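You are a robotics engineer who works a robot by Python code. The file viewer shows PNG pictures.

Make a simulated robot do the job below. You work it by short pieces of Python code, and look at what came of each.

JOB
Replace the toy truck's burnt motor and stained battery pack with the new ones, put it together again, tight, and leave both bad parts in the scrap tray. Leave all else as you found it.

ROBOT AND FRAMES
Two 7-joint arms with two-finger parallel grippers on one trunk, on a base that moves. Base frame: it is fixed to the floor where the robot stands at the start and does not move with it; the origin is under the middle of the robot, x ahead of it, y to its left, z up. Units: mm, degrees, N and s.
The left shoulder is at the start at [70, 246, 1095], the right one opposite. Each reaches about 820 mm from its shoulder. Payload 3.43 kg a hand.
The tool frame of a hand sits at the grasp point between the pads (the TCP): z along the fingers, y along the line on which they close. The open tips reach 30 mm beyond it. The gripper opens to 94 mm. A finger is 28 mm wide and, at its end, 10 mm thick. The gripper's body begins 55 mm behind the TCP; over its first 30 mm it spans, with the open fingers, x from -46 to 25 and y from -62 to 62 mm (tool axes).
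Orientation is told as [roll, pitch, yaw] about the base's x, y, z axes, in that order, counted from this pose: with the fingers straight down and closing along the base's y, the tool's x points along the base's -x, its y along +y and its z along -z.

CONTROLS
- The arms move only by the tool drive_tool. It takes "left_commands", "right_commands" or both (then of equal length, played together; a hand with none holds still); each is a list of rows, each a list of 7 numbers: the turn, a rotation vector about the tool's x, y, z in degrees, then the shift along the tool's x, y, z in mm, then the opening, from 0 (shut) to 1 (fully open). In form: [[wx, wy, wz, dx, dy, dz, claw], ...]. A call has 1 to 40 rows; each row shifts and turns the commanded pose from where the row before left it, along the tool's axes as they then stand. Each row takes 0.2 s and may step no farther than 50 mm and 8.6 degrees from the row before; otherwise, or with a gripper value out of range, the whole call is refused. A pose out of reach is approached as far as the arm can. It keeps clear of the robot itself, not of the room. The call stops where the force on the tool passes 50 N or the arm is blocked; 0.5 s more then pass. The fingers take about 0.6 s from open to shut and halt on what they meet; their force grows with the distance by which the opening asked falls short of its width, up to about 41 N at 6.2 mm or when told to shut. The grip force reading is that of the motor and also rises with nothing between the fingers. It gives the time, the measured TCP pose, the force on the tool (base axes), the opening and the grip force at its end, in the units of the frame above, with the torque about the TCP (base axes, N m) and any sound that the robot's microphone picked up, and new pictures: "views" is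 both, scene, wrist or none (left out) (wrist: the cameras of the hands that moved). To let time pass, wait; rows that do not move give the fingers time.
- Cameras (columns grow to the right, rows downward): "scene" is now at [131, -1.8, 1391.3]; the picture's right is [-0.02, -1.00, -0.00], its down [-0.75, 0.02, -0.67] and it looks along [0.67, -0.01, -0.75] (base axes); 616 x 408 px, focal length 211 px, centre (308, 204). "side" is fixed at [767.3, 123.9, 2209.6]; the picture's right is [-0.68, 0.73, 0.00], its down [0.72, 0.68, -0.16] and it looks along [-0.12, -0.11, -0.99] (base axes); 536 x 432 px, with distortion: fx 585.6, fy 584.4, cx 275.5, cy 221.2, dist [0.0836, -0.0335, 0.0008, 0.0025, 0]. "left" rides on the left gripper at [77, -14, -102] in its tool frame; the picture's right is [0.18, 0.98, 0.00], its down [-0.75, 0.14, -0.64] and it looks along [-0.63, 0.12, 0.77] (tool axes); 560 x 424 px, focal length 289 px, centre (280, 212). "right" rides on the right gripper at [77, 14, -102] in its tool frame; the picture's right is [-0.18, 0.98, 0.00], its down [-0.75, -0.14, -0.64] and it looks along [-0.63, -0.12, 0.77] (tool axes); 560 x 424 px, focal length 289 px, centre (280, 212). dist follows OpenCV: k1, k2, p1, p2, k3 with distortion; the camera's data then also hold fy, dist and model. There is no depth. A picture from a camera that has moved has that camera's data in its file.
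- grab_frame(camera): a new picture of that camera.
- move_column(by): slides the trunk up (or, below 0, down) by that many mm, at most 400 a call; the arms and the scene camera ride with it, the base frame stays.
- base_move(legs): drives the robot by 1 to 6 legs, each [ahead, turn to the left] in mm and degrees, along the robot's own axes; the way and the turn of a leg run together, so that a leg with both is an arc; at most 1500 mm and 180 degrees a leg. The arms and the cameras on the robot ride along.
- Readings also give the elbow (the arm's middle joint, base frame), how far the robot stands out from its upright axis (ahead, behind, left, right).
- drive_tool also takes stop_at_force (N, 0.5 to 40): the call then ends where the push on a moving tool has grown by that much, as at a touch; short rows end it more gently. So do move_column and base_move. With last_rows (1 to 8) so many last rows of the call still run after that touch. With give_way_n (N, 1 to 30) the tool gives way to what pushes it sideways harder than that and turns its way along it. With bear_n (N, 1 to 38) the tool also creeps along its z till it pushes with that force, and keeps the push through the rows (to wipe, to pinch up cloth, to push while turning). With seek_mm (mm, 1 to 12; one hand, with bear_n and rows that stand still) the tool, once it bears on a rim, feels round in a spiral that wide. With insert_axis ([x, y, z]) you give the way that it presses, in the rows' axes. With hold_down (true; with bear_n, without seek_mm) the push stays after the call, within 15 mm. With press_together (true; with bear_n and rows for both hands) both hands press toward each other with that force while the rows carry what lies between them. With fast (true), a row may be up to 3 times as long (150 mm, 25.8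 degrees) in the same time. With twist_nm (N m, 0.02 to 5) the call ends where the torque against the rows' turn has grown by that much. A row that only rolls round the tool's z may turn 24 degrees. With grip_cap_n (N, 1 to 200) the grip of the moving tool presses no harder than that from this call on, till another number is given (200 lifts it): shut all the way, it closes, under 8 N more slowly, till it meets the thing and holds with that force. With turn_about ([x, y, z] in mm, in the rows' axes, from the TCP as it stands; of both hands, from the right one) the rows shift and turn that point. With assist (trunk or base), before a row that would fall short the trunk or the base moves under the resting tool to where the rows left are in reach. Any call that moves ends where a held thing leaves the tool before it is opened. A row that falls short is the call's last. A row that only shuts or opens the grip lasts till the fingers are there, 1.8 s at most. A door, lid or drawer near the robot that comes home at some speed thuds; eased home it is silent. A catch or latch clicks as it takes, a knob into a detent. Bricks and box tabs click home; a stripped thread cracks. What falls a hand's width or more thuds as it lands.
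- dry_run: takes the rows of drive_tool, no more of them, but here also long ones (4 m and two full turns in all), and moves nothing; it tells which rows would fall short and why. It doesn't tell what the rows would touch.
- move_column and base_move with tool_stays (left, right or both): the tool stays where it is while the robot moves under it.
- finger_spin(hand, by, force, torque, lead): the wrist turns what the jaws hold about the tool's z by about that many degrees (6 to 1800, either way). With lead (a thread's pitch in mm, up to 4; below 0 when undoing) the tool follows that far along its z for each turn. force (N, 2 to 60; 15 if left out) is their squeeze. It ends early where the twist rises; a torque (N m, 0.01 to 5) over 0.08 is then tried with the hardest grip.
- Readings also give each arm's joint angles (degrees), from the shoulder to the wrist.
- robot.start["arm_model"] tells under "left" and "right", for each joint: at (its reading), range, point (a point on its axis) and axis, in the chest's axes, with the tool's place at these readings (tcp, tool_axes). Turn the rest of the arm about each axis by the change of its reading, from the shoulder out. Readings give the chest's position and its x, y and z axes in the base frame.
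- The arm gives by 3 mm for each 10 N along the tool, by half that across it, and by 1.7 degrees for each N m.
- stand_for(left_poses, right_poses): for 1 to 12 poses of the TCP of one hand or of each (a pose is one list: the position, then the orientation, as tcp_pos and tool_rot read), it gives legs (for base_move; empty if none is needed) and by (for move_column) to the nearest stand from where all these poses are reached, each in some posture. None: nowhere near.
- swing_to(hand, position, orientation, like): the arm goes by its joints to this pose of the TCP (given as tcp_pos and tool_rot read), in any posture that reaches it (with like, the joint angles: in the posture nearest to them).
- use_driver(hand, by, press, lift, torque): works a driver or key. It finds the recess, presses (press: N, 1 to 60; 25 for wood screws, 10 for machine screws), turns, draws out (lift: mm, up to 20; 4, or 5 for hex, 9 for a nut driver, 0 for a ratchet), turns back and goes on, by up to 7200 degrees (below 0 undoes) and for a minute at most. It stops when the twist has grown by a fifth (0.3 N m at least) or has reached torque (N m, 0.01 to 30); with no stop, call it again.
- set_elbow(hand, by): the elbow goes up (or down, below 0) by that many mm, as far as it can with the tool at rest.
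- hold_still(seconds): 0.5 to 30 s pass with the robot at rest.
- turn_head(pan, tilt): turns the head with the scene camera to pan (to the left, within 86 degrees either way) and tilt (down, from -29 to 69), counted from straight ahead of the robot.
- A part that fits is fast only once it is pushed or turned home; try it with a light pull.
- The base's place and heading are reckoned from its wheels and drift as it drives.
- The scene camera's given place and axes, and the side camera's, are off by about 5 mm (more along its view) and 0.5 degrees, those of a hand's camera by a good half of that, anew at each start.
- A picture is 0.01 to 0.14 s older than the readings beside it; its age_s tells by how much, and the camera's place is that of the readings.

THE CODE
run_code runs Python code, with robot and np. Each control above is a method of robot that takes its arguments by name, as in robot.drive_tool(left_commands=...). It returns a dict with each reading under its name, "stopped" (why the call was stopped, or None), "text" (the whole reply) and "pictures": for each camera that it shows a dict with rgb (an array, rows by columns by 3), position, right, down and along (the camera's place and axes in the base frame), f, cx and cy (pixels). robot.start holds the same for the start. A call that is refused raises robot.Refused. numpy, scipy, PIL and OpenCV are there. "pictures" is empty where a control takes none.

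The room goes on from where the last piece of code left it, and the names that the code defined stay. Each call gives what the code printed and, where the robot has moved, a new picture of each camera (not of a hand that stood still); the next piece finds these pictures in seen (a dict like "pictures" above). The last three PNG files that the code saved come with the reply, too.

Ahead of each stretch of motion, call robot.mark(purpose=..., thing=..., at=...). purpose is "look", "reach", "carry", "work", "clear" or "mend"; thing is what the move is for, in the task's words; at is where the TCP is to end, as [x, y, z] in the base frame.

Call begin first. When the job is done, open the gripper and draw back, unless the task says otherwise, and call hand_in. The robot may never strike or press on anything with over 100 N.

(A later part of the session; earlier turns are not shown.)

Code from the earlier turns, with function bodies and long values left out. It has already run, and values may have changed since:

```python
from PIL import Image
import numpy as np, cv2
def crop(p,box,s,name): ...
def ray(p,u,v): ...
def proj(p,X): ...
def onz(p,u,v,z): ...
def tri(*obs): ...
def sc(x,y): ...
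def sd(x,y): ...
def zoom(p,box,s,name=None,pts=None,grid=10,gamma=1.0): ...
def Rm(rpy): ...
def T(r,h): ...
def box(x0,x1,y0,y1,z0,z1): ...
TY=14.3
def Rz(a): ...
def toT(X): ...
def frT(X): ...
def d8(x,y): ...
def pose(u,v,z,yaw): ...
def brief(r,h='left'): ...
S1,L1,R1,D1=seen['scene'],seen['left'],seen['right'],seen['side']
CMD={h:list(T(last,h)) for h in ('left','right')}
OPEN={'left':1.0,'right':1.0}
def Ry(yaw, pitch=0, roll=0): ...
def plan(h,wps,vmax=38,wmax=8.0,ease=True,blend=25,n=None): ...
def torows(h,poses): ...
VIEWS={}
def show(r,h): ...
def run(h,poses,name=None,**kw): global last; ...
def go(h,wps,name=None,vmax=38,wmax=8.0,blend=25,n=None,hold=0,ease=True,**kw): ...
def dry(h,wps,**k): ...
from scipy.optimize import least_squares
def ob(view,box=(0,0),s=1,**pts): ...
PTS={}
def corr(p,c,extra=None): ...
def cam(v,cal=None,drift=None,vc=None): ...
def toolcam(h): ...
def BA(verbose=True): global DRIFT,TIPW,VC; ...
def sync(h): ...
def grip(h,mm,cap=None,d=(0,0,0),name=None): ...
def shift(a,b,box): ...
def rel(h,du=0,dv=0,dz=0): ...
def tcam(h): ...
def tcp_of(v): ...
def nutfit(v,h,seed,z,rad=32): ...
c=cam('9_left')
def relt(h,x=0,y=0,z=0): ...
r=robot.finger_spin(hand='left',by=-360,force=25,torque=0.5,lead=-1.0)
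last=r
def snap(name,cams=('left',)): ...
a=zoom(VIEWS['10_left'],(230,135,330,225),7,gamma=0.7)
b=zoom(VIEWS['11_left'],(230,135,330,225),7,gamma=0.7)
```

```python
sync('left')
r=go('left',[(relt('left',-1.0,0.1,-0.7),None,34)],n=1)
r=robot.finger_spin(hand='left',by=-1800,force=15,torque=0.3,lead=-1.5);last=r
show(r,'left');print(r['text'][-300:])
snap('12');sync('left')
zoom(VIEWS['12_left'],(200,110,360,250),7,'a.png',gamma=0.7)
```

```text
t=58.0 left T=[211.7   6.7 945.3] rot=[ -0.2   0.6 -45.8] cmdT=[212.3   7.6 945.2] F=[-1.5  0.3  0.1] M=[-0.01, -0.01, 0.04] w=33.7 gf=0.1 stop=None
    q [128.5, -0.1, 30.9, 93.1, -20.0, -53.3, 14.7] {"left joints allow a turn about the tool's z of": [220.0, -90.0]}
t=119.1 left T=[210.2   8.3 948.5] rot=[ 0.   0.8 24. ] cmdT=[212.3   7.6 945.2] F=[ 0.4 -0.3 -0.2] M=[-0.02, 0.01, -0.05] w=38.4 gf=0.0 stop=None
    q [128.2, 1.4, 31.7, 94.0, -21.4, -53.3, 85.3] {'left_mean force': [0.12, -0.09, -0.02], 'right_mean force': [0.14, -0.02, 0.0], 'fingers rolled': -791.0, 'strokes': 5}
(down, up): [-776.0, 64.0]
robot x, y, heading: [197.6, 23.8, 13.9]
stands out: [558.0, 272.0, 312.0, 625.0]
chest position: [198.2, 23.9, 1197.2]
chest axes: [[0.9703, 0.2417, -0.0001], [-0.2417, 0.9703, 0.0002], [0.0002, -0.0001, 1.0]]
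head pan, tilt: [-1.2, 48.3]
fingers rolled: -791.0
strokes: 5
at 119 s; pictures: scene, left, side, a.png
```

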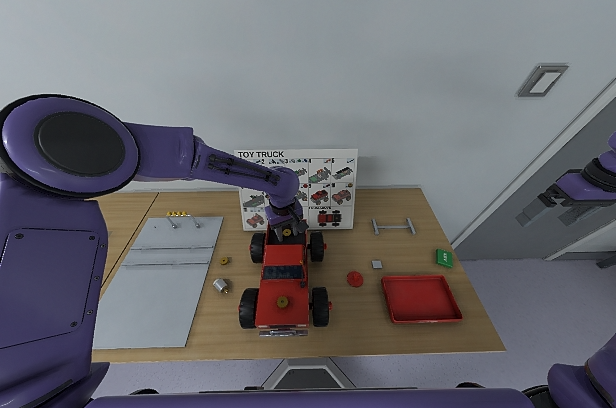

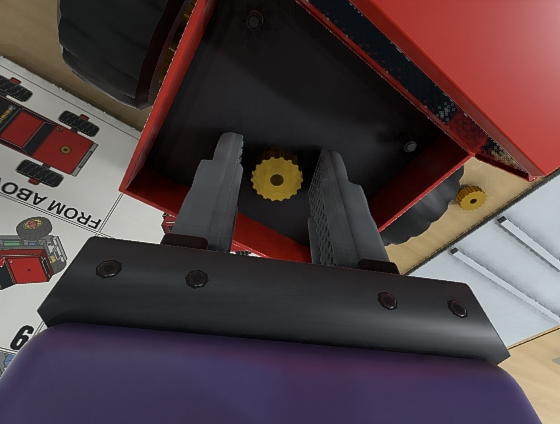

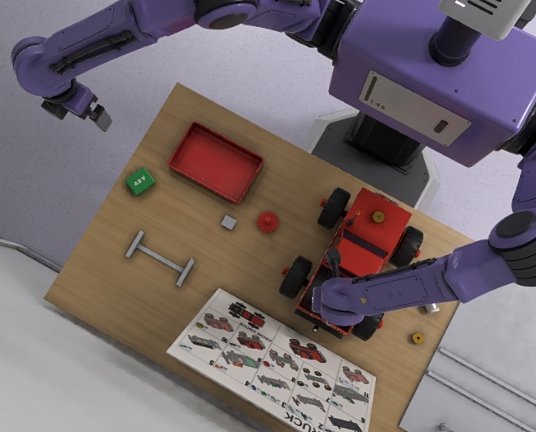

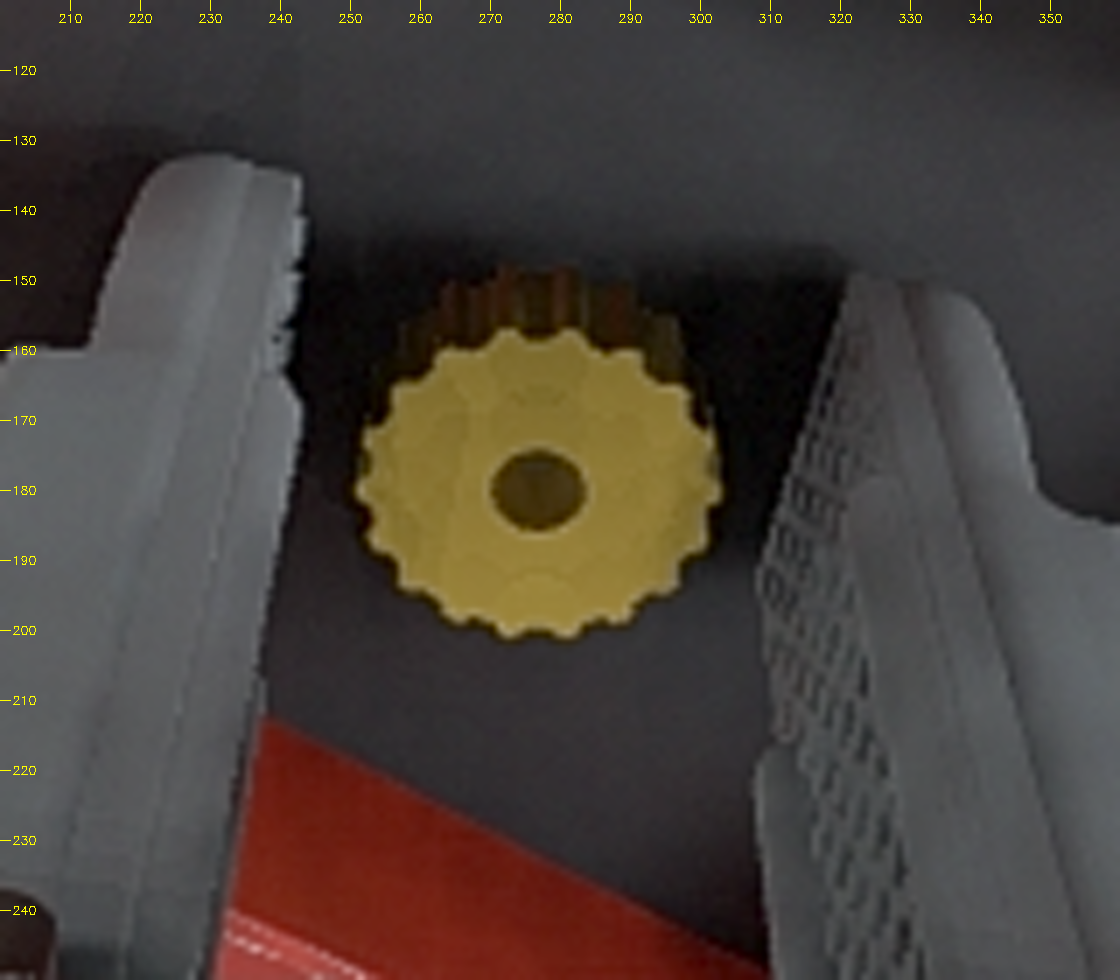

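```python
for z in (16,18,20): print(z,nutfit('12_left','left',(277,180),z))
print(toT(tcp_of('12_left')[0]))
zoom(VIEWS['12_left'],(262,165,292,195),24,'a.png',gamma=0.5)
c=cam('12_left');print('pinR',toT(onz(c,253.5,20.5,917)),'pinL',toT(onz(c,410,147,917)))
for z in (924,926,928,930): print(toT(onz(c,276.9,180,z)))
c=cam('10_left');print(toT(onz(c,278.8,175.8,922.6)),toT(onz(c,299.5,15.5,917)))
zoom(VIEWS['12_left'],(230,0,440,170),5,'b.png',gamma=0.5)
zoom(VIEWS['10_left'],(120,0,330,170),5,'c.png',gamma=0.5)
```

```text
16 (array([ 0.1, -0.8, 12.6]), 0.12)
18 (array([-1.2, -0.5, 12.8]), 0.13)
20 (array([-2.5, -0.3, 13. ]), 0.13)
[210.4   8.6 945.8]
pinR [163.3 -35.4 917. ] pinL [163.9  55.5 917. ]
[213.4   9.7 924. ]
[212.3   9.  926. ]
[211.3   8.2 928. ]
[210.2   7.5 930. ]
[212.6   8.1 922.6] [163.1  52.  917. ]
at 119 s; pictures: a.png, b.png, c.png
```

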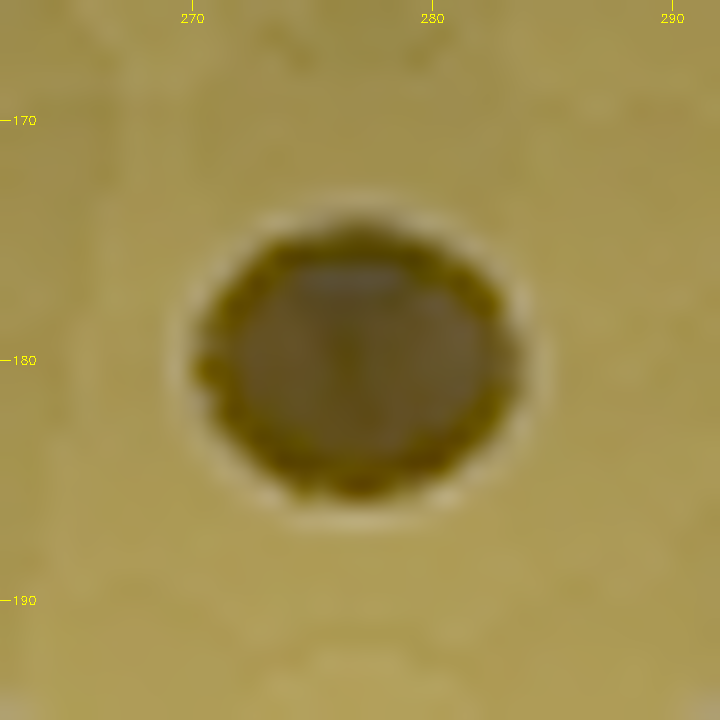

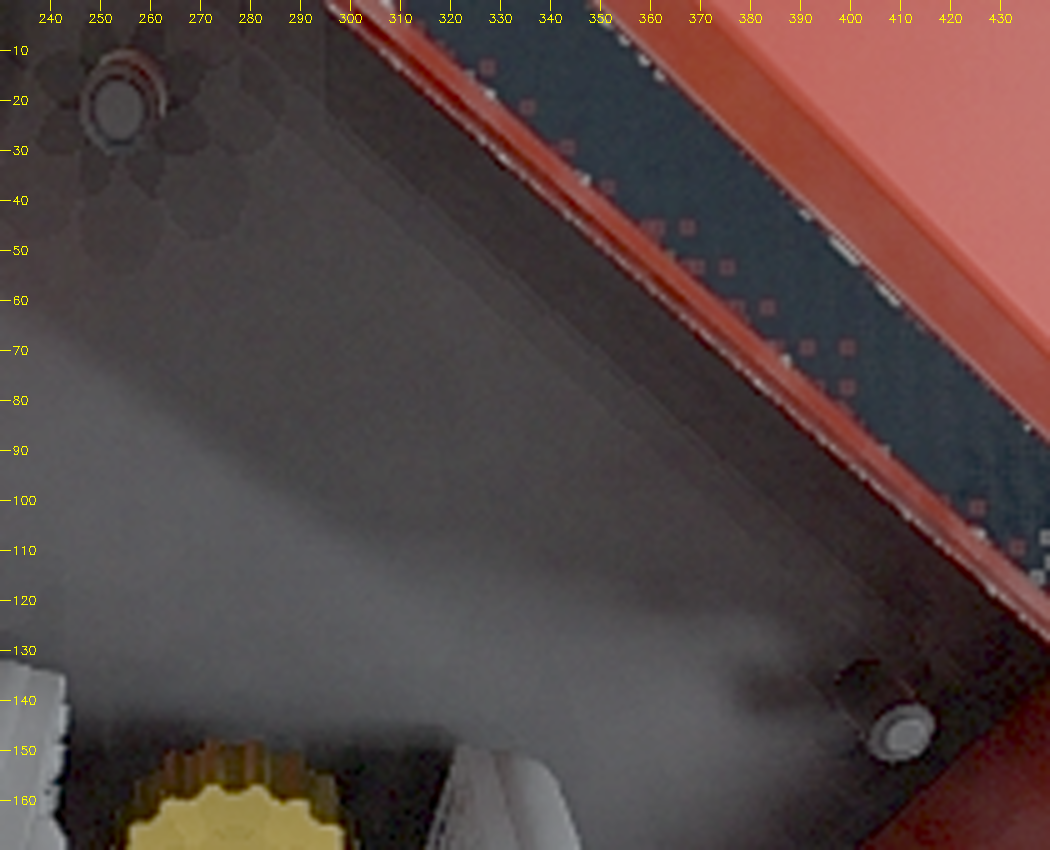

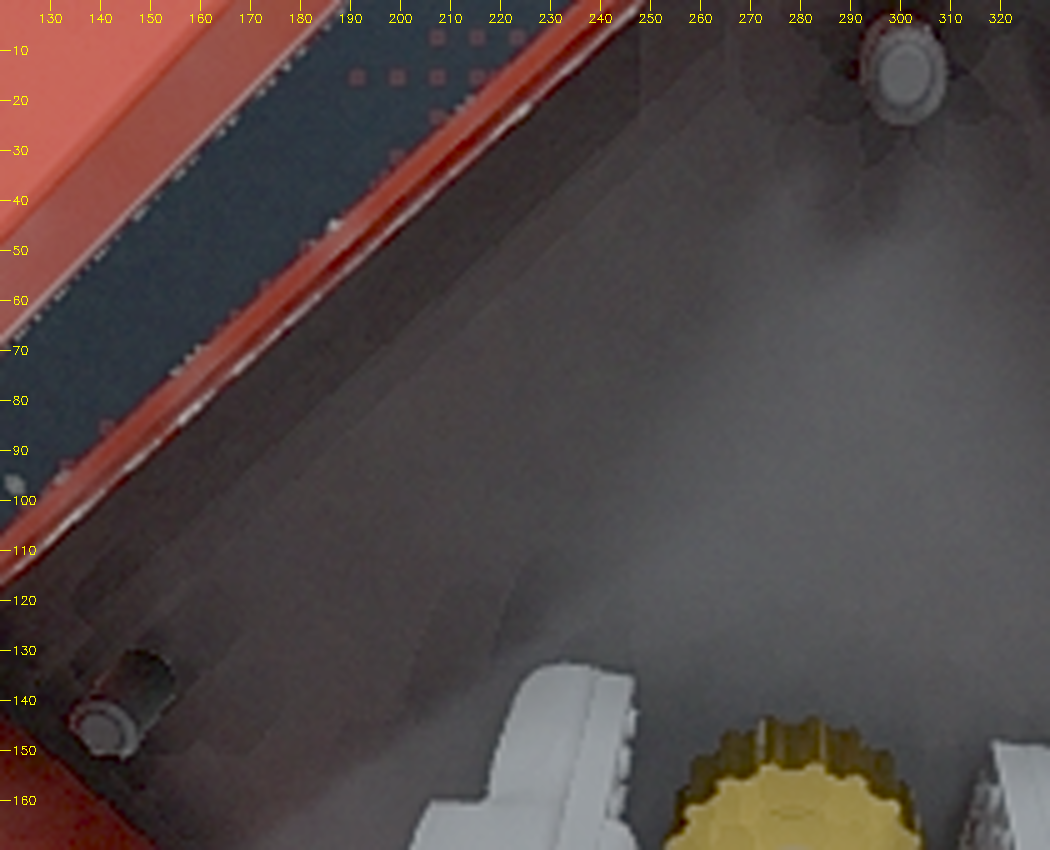

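```python
r=go('left',[(relt('left',-1.6,-0.4,0.5),Ry(24,pitch=0.2),34)],n=1)
r=robot.finger_spin(hand='left',by=-1800,force=15,torque=0.3,lead=-1.0);last=r
show(r,'left');print(r['text'][-200:])
snap('13');sync('left')
zoom(VIEWS['13_left'],(200,110,360,250),7,'a.png',gamma=0.7)
```

```text
t=120.1 left T=[212.2   7.3 947.5] rot=[ 0.1  0.5 24.1] cmdT=[211.8   8.6 948. ] F=[-0.1 -0.1 -0.4] M=[0.0, 0.0, -0.04] w=34.4 gf=0.0 stop=None
    q [128.3, 0.9, 31.5, 93.8, -21.6, -53.0, 85.4] {"left joints allow a turn about the tool's z of": [300.0, -90.0]}
t=150.2 left T=[211.6   8.4 952.8] rot=[ 0.5  0.4 93.7] cmdT=[211.8   8.6 948. ] F=[-0.4  0.1  0.4] M=[-0.02, 0.01, 0.0] w=24.4 gf=11.7 stop=it has come off its thread and is still held
    q [132.9, -6.2, 25.0, 94.1, -7.5, -49.2, 144.0] {'fingers rolled': -431.0, 'strokes': 3}
st axes: [[0.9703, 0.2418, -0.0002], [-0.2418, 0.9703, 0.0001], [0.0002, 0.0, 1.0]]
head pan, tilt: [-1.2, 48.3]
fingers rolled: -431.0
strokes: 3
stopped: it has come off its thread and is still held
at 150 s; pictures: scene, left, side, a.png
```

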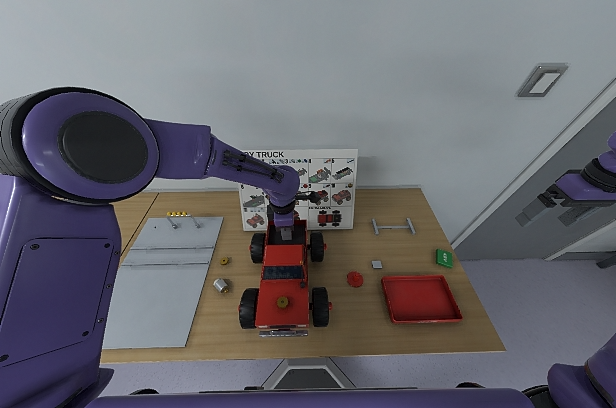

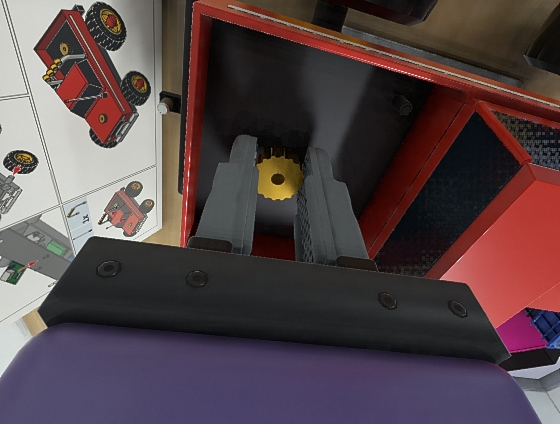

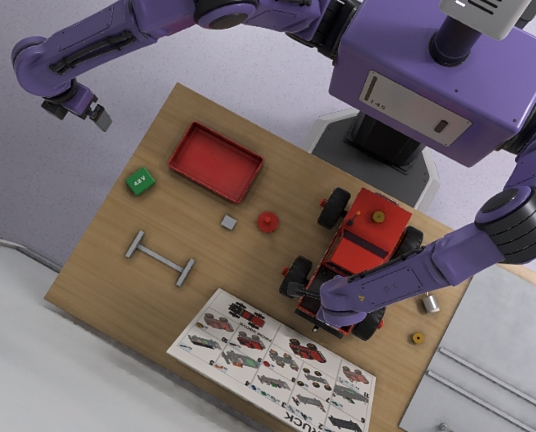

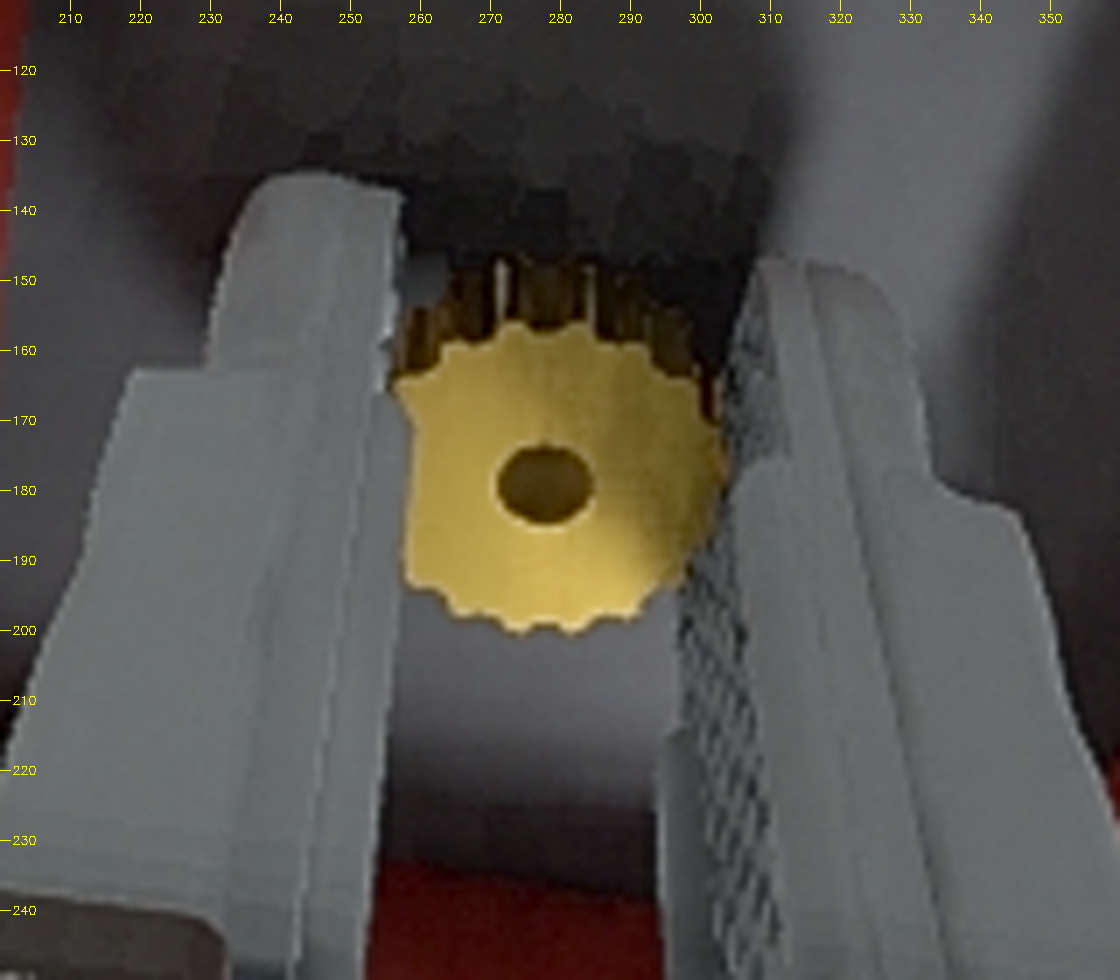

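```python
print(onz(tcam('left'),277.9,179.2,19.5))
OPEN['left']=22.5/94
robot.mark(purpose='carry',thing='rear thumb nut',at=list(frT([240,210,832])))
wp=[(rel('left',dz=40),None,21),(frT([240,210,985]),Ry(10),None),(frT([240,210,845]),Ry(0),None)]
dry('left',wp)
r=go('left',wp,'14',blend=20)
r=go('left',[(rel('left',dz=-22),None,None)],'15',n=7,ease=False,stop_at_force=3)
```

```text
[-1.4 -0.  19.5]
every row is in reach
t=154.1 left T=[238.6 209.6 842.8] rot=[-0.1 -0.2  0.3] cmdT=[240. 210. 845.] F=[ 0.6  0.2 -0.2] M=[0.01, 0.01, 0.01] w=24.1 gf=19.7 stop=None
    q [111.5, 32.0, 29.3, 90.7, -50.7, -50.9, 51.3] {"left joints allow a turn about the tool's z of": [230.0, -190.0]}
t=155.9 left T=[238.7 209.1 830.8] rot=[-0.1 -0.1  0.3] cmdT=[238.7 209.1 830.8] F=[0.1 0.8 1. ] M=[0.01, 0.01, 0.0] w=24.1 gf=19.6 stop=stopped in row 7 (left hand): the force on the tool changed by as much as was asked; the commanded pose now lies on the row's line, as far along as the tool got
    q [109.6, 31.0, 28.9, 89.4, -51.1, -49.1, 50.7] {"left joints allow a turn about the tool's z of": [230.0, -190.0], 'stopped in row 7 (left hand)': "the force on the tool changed by as much as was asked; the commanded pose now lies on the row's line, as far along as the tool got"}
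at 156 s; pictures: scene, left, side
```

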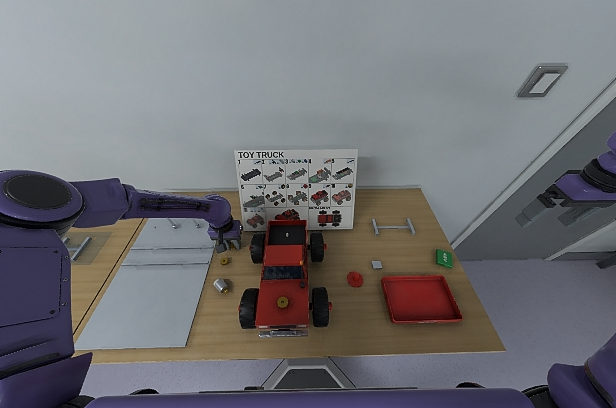

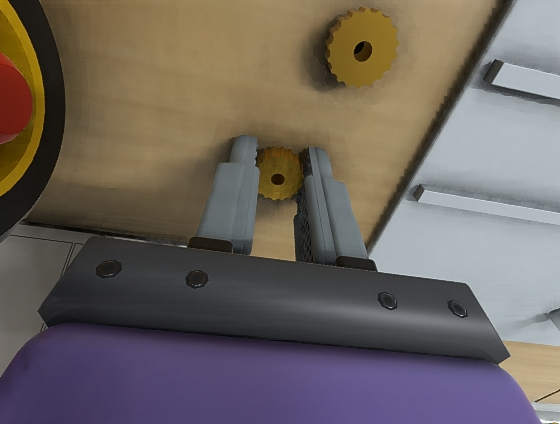

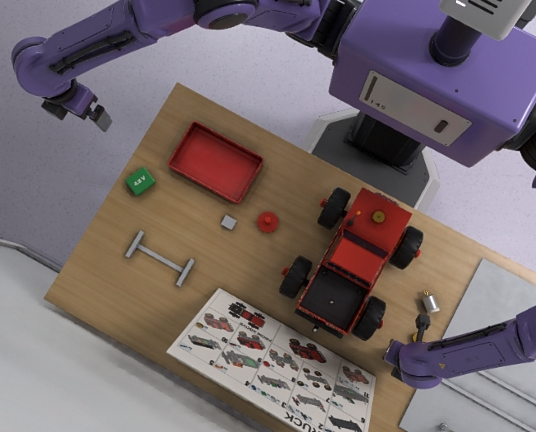

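```python
RNUT_PARK=[CMD['left'][0].copy(),CMD['left'][1].copy()]
robot.mark(purpose='clear',thing='rear thumb nut',at=list(rel('left',dz=60)))
r=grip('left',38)
robot.mark(purpose='reach',thing='front thumb nut',at=list(frT([2,8.6,967])))
wp=[(rel('left',dz=70),None,None),(frT([130,190,1005]),Ry(-25),None),(frT([2,90,1005]),Ry(-50),None),(frT([2,8.6,1003]),None,None),(frT([2,8.6,990]),None,None)]
dry('left',wp)
r=go('left',wp,'16',blend=20)
zoom(VIEWS['16_left'],(150,80,400,300),4,'a.png',gamma=0.8,pts=proj(cam('16_left'),[PTS[k] for k in('fnut','atip')]))
zoom(VIEWS['16_scene'],(210,190,350,340),7,'b.png',gamma=0.7)
zoom(seen['side'] if False else robot.grab_frame(camera='side')['pictures']['side'],(320,140,460,270),7,'c.png',gamma=0.7)
```

```text
t=156.6 left T=[237.7 210.8 829.7] rot=[-0.1 -0.1  0.3] cmdT=[238.7 209.1 830.8] F=[ 0.7 -0.1 -0.6] M=[0.03, 0.01, -0.01] w=38.1 gf=0.1 stop=None
    q [109.6, 31.1, 28.9, 89.4, -51.1, -49.1, 50.6] {'left_mean force': [0.14, -0.15, 0.1], 'right_mean force': [-0.06, -0.08, -0.34], "left joints allow a turn about the tool's z of": [230.0, -190.0]}
left hand would fall short: row 11 (row 11: joint 4 at its end (1 is at the shoulder); short by 6.0 mm and 1.0 degrees; another posture of the arm reaches the last pose; with assist the robot looks for a place from which the rows are in reach)
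t=159.5 left T=[  20.5  104.6 1004.6] rot=[ -0.2   0.3 -46.5] cmdT=[  2.    8.6 990. ] F=[ 0.3  0.4 -1.1] M=[-0.0, -0.02, -0.03] w=38.1 gf=0.1 stop=None
    q [147.2, 40.1, 36.9, 143.8, -51.2, -63.8, 47.5] {'left hand out of reach, approached as far as the arm can': 'row 11 (row 11: joint 4 at its end (1 is at the shoulder); short by 9.0 mm and 1.0 degrees)', "left joints allow a turn about the tool's z of": [240.0, -180.0]}
at 159 s; pictures: scene, left, side, a.png, b.png, c.png
```

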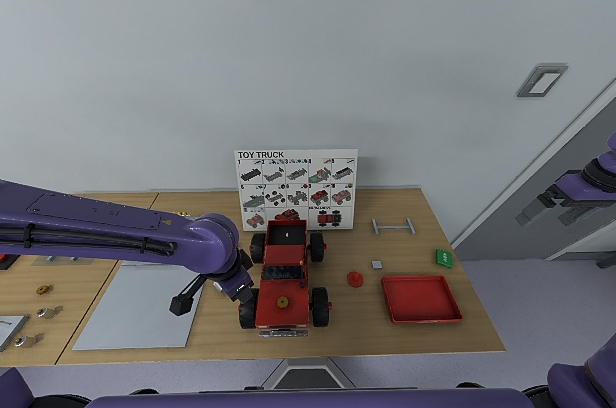

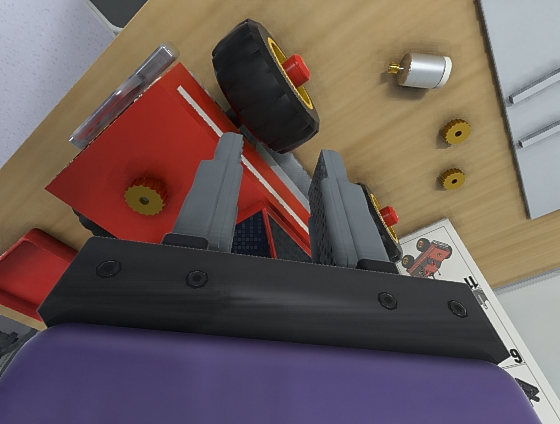

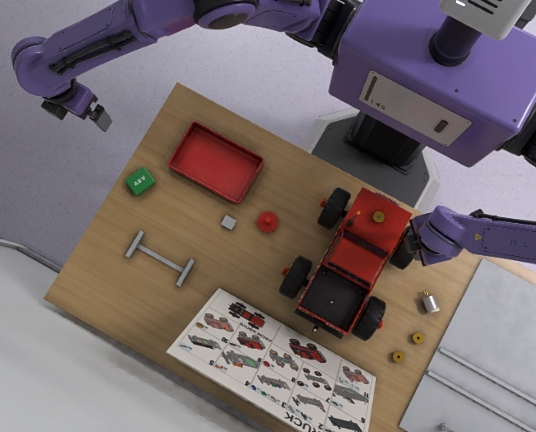

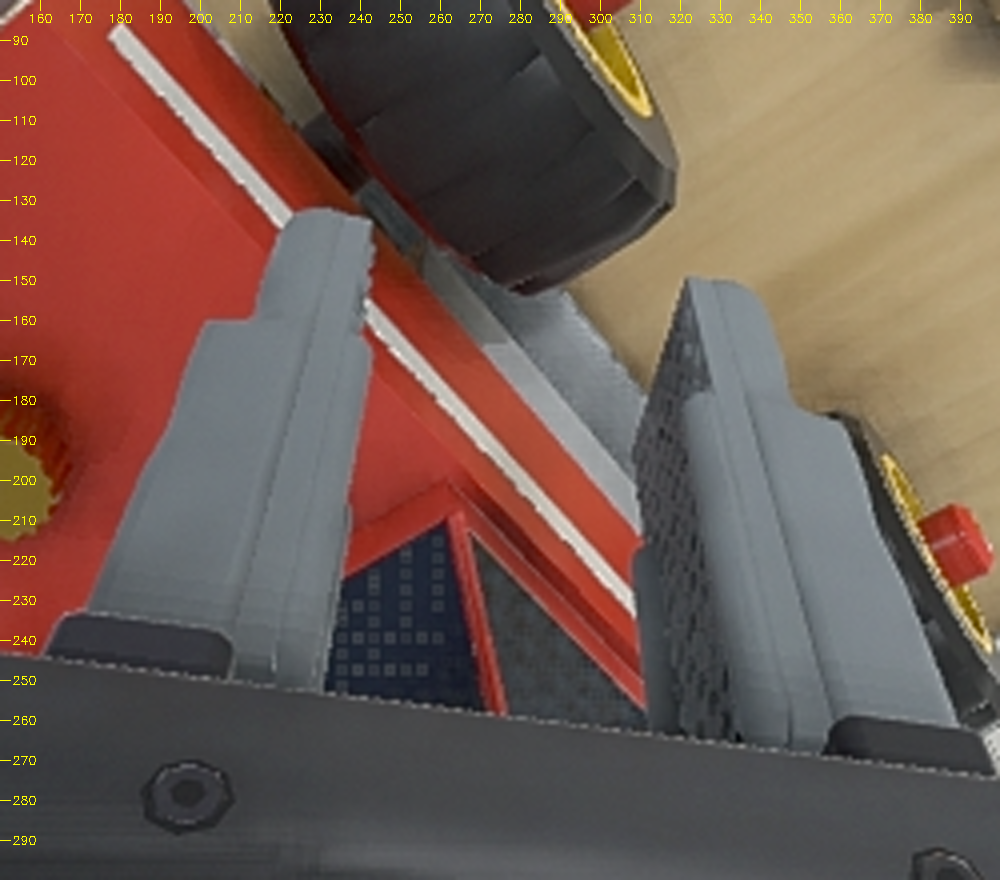

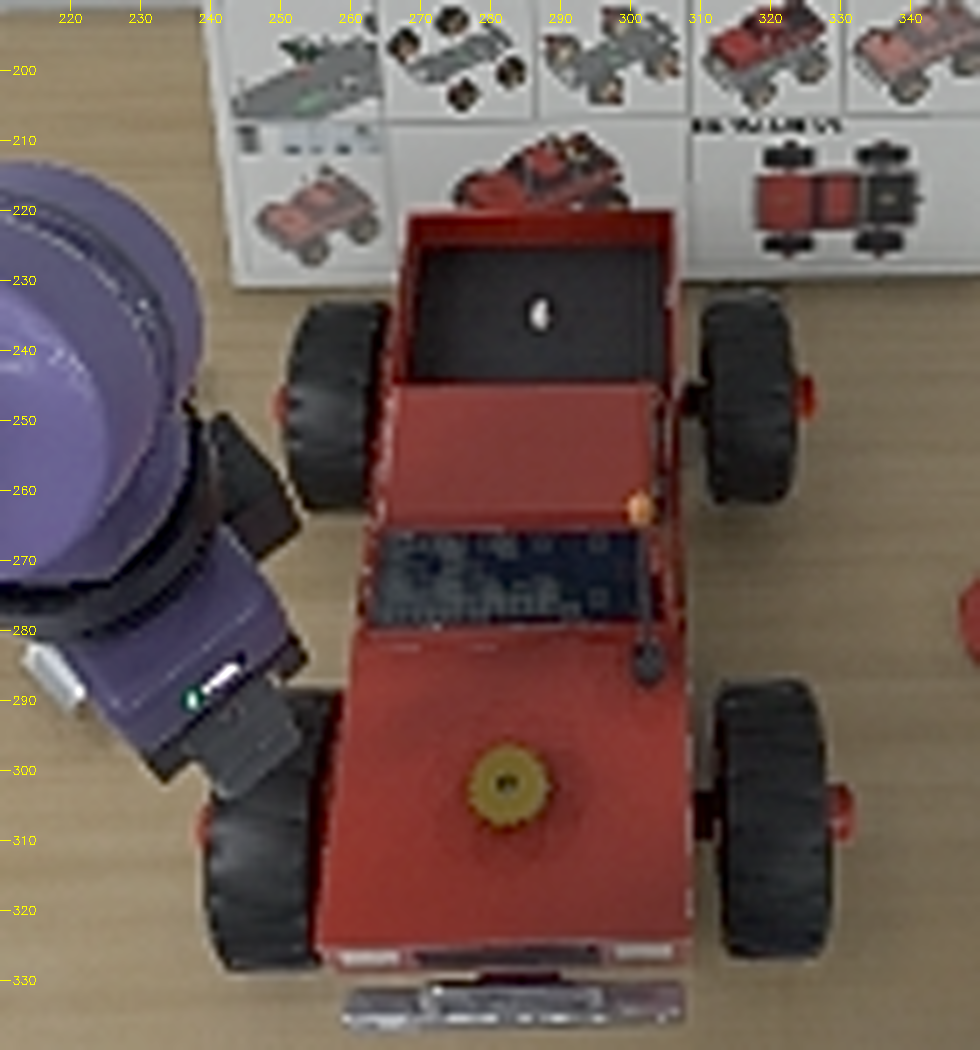

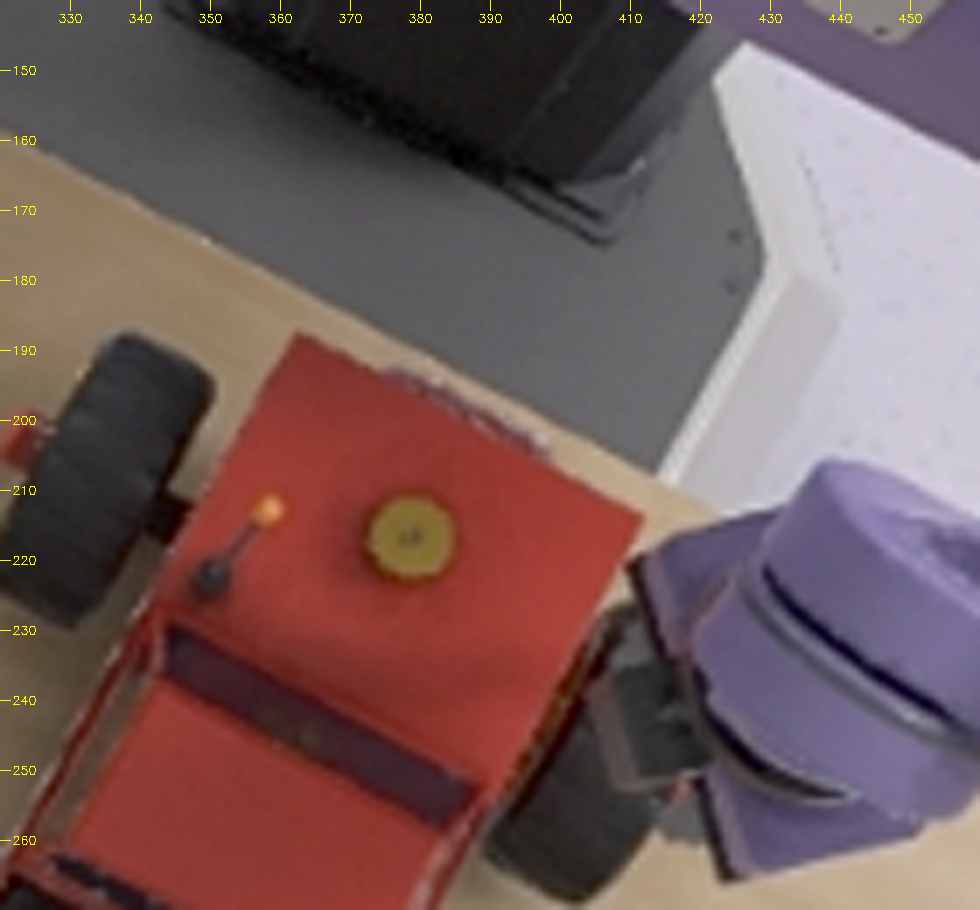

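```python
def go(h,wps,name=None,vmax=38,wmax=8.0,blend=25,n=None,hold=0,ease=True,check=True,**kw):
    ps=plan(h,wps,vmax=vmax,wmax=wmax,blend=blend,n=n,ease=ease); ps+= [ps[-1]]*hold
    if check:
        t=robot.dry_run(**{h+'_commands':torows(h,ps)})['text']
        if 'every row is in reach' not in t: raise RuntimeError(t)
    return run(h,ps,name,**kw)
sync('left')
print('fnut',toT(onz(cam('16_left'),144.5,200,947.3)),nutfit('16_left','left',(144.5,200),56))
wp=[(frT([12,50,1003]),Ry(-50),None),(frT([3,8.6,998]),None,None),(frT([3,8.6,988]),None,None)]
r=go('left',wp,'17',blend=10,vmax=25)
zoom(VIEWS['17_left'],(150,80,400,300),4,'a.png',gamma=0.8,pts=proj(cam('17_left'),[PTS[k] for k in('fnut','atip')]))
zoom(VIEWS['17_scene'],(230,190,370,340),7,'b.png',gamma=0.7)
zoom(robot.grab_frame(camera='side')['pictures']['side'],(320,140,460,270),7,'c.png',gamma=0.7)
```

```text
fnut [  2.4   4.4 947.3] (array([-59. , -82. ,  12.8]), 0.18)
t=161.3 left T=[  3.7   8.4 987.5] rot=[  0.2  -0.3 -50.5] cmdT=[  3.    8.6 988. ] F=[ 0.1 -0.3  0.2] M=[-0.01, 0.0, -0.01] w=38.1 gf=0.1 stop=None
    q [138.5, 17.9, 51.0, 136.8, -50.3, -54.8, 56.9] {"left joints allow a turn about the tool's z of": [290.0, -180.0]}
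at 161 s; pictures: scene, left, side, a.png, b.png, c.png
```

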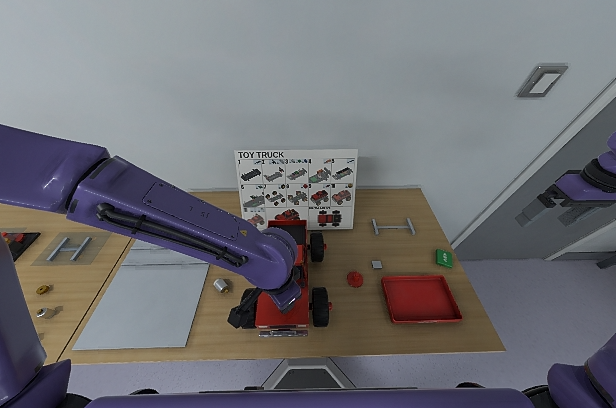

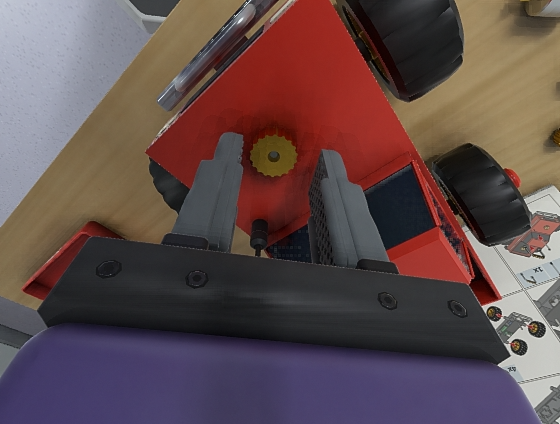

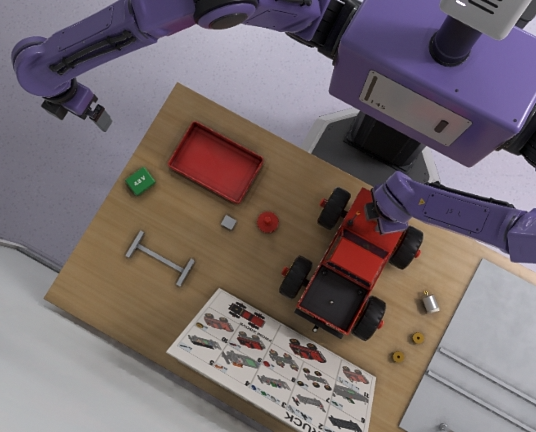

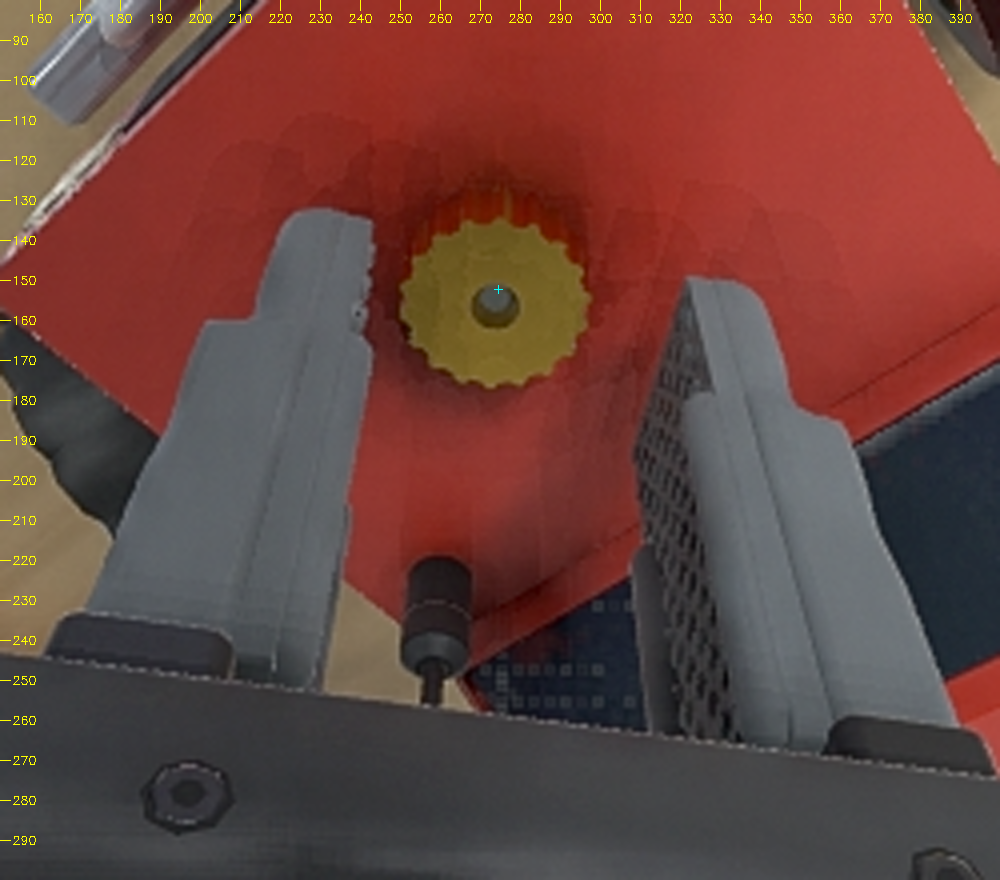

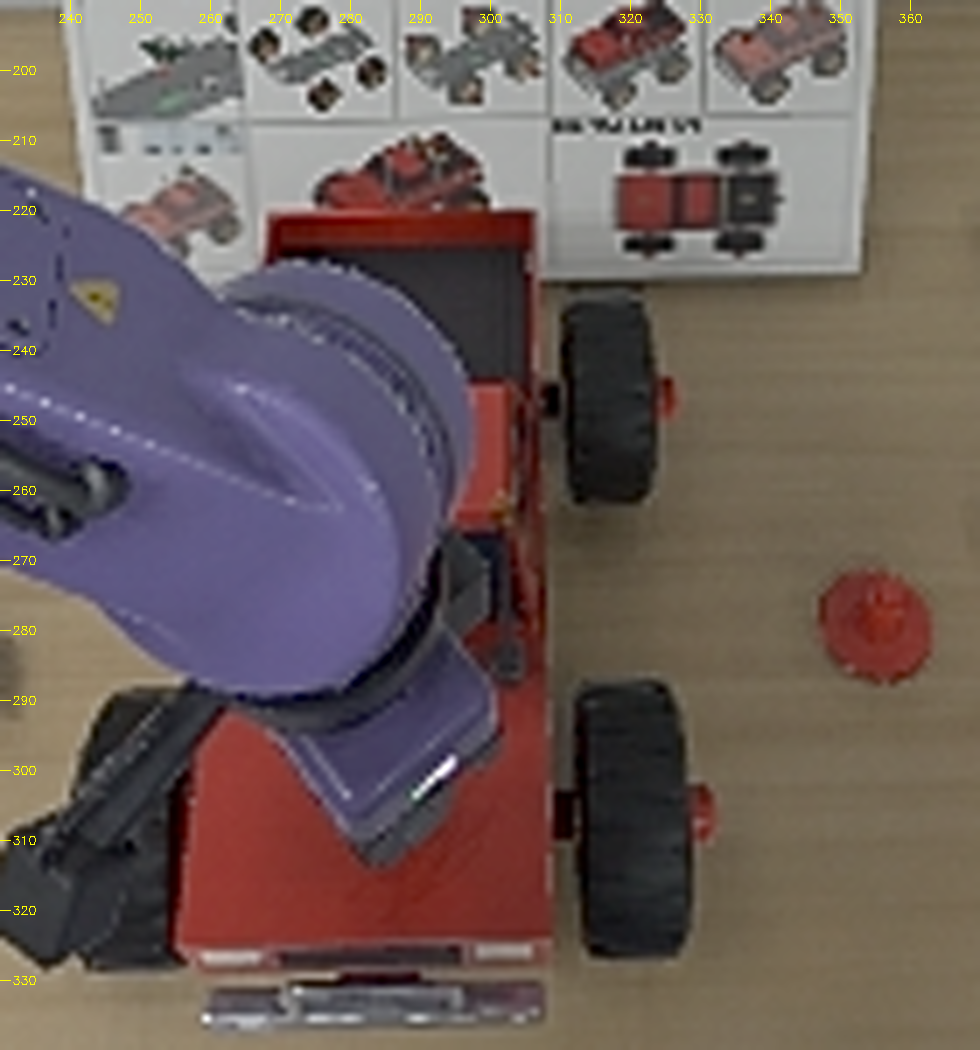

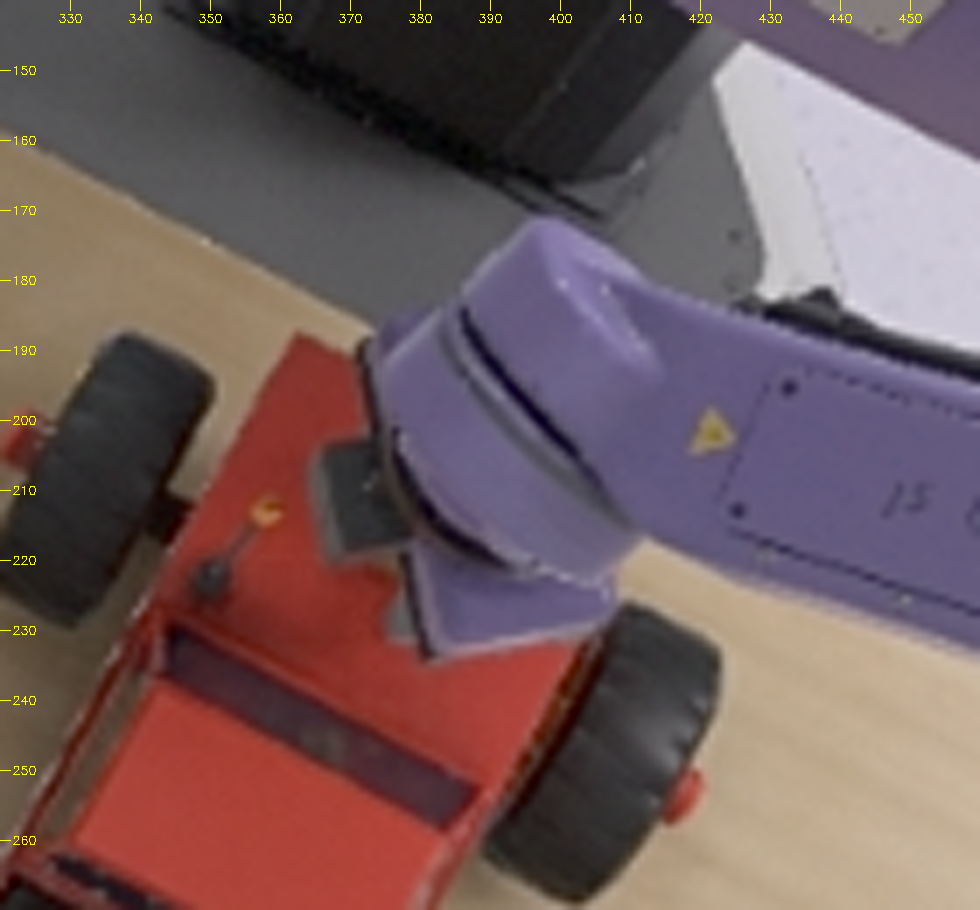

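```python
print(toT(tcp_of('17_left')[0]))
for z in (38,40,42): print(z,nutfit('17_left','left',(273.7,156.5),z))
t=tcam('left')
print('antenna collar top',onz(t,258.5,244.5,987.5-948), 'base',onz(t,260,226,987.5-935))
```

```text
[  4.4   8.1 986.5]
38 (array([ 0.1, -2.7, 12.7]), 0.08)
40 (array([-0.9, -2.5, 12.9]), 0.08)
42 (array([-2. , -2.3, 13.1]), 0.08)
antenna collar top [-70.   -1.   39.5] base [-64.5  -1.4  52.5]
at 161 s; pictures: none, as the robot has not moved
```

```python
def spinrows(h,deg,o,dz=0,nrows=None):
    p,R_=CMD[h];n=nrows or int(np.ceil(abs(deg)/23.5))
    return [(p+R_[:,2]*dz*(i+1)/n,R_@Rz(deg*(i+1)/n),o) for i in range(n)]
def quiet(h,poses,**kw):
    global last
    r=robot.drive_tool(**{h+'_commands':torows(h,poses)},**kw);last=r
    if r['stopped']: CMD[h]=list(T(r,h))
    else: CMD[h]=[poses[-1][0],poses[-1][1]]
    OPEN[h]=poses[-1][2]
    return r
def line(r,h='left'):
    p,R_=T(r,h);return f"t={r['time']} T={toT(p)} yaw={r[h+'_tool_rot'][2]-TY:.1f} F={np.array(r[h+'_force'])@Rz(TY)} Mz={r[h+'_torque'][2]} w={r[h+'_gripper_width']} gf={r[h+'_gripper_force']} {r.get('heard','')} {r['stopped'] or ''}"
def stroke(h,deg,shut,**kw):
    ps=[(CMD[h][0],CMD[h][1],shut/94)]+spinrows(h,deg,shut/94,dz=deg/360.)
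    r=quiet(h,ps,**kw);print('turn',line(r,h));return r
def back(h,deg,o=34):
    ps=[(CMD[h][0],CMD[h][1],o/94)]+spinrows(h,deg,o/94)
    r=quiet(h,ps);print('back',line(r,h));return r
r=go('left',[(relt('left',-1.3,-2.4,20.7),CMD['left'][1]@Rz(46),34)],'18',stop_at_force=3)
print(nutfit('18_left','left',(278,177),20))
```

```text
t=163.6 left T=[  1.5   6.7 967.6] rot=[  0.   -0.1 -96.2] cmdT=[  2.    6.1 967.3] F=[ 0.3  0.4 -0.6] M=[0.01, 0.01, 0.0] w=33.6 gf=0.0 stop=None
    q [127.0, 21.7, 55.0, 136.1, -59.5, -62.6, 20.1] {"left joints allow a turn about the tool's z of": [210.0, -230.0]}
(array([-0.7, -0.8, 12.9]), 0.08)
at 164 s; pictures: scene, left, side
```

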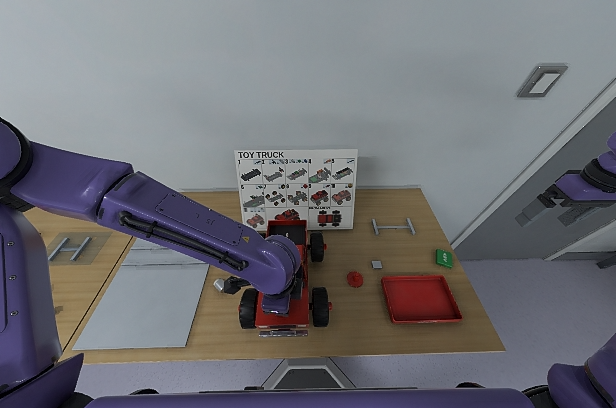

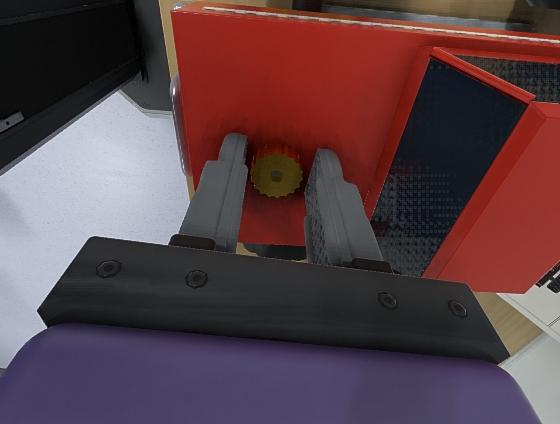

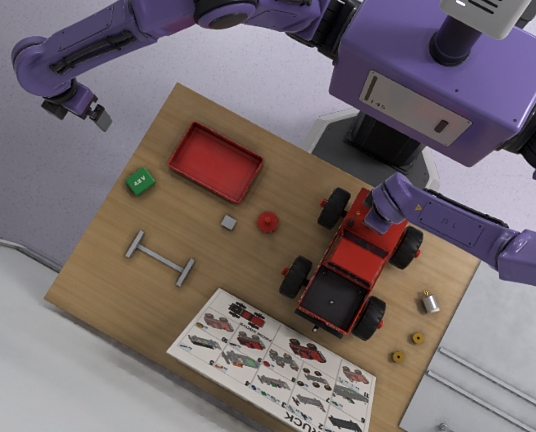

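```python
robot.mark(purpose='work',thing='front thumb nut',at=list(CMD['left'][0]))
r=quiet('left',[(relt('left',-0.8,-0.7,0),CMD['left'][1],34/94),(relt('left',-0.8,-0.7,0),CMD['left'][1],0)]);print(line(r))
tot=0
for d in (1.5,1.5,3):
    r=quiet('left',spinrows('left',-d,0));tot+=d;print(tot,line(r))
r=quiet('left',spinrows('left',-86,0,dz=-0.25),twist_nm=0.5,views='both');print(line(r))
VIEWS['19_left']=r['pictures']['left']
zoom(r['pictures']['scene'],(230,210,370,360),7,'b.png',gamma=0.7)
zoom(robot.grab_frame(camera='side')['pictures']['side'],(320,140,460,270),7,'c.png',gamma=0.7)
```

```text
t=164.2 T=[  0.7   6.2 968.3] yaw=-96.2 F=[-0.5 -0.1  0.7] Mz=-0.03 w=23.8 gf=40.9  
1.5 t=164.9 T=[  0.8   6.2 968.3] yaw=-95.1 F=[-1.3  0.9  0.8] Mz=-0.09 w=23.8 gf=41.3  
3.0 t=165.5 T=[  0.8   6.2 968.3] yaw=-93.6 F=[-0.1  0.7  0.8] Mz=-0.07 w=23.8 gf=40.7  
6.0 t=166.2 T=[  0.9   6.2 968.3] yaw=-90.8 F=[ 0.4  0.8 -0.3] Mz=-0.09 w=23.8 gf=41.3  
t=167.6 T=[  3.3   8.9 966.7] yaw=-4.2 F=[3.2 4.1 1.3] Mz=-0.02 w=23.8 gf=41.3
at 168 s; pictures: scene, left, side, b.png, c.png
```

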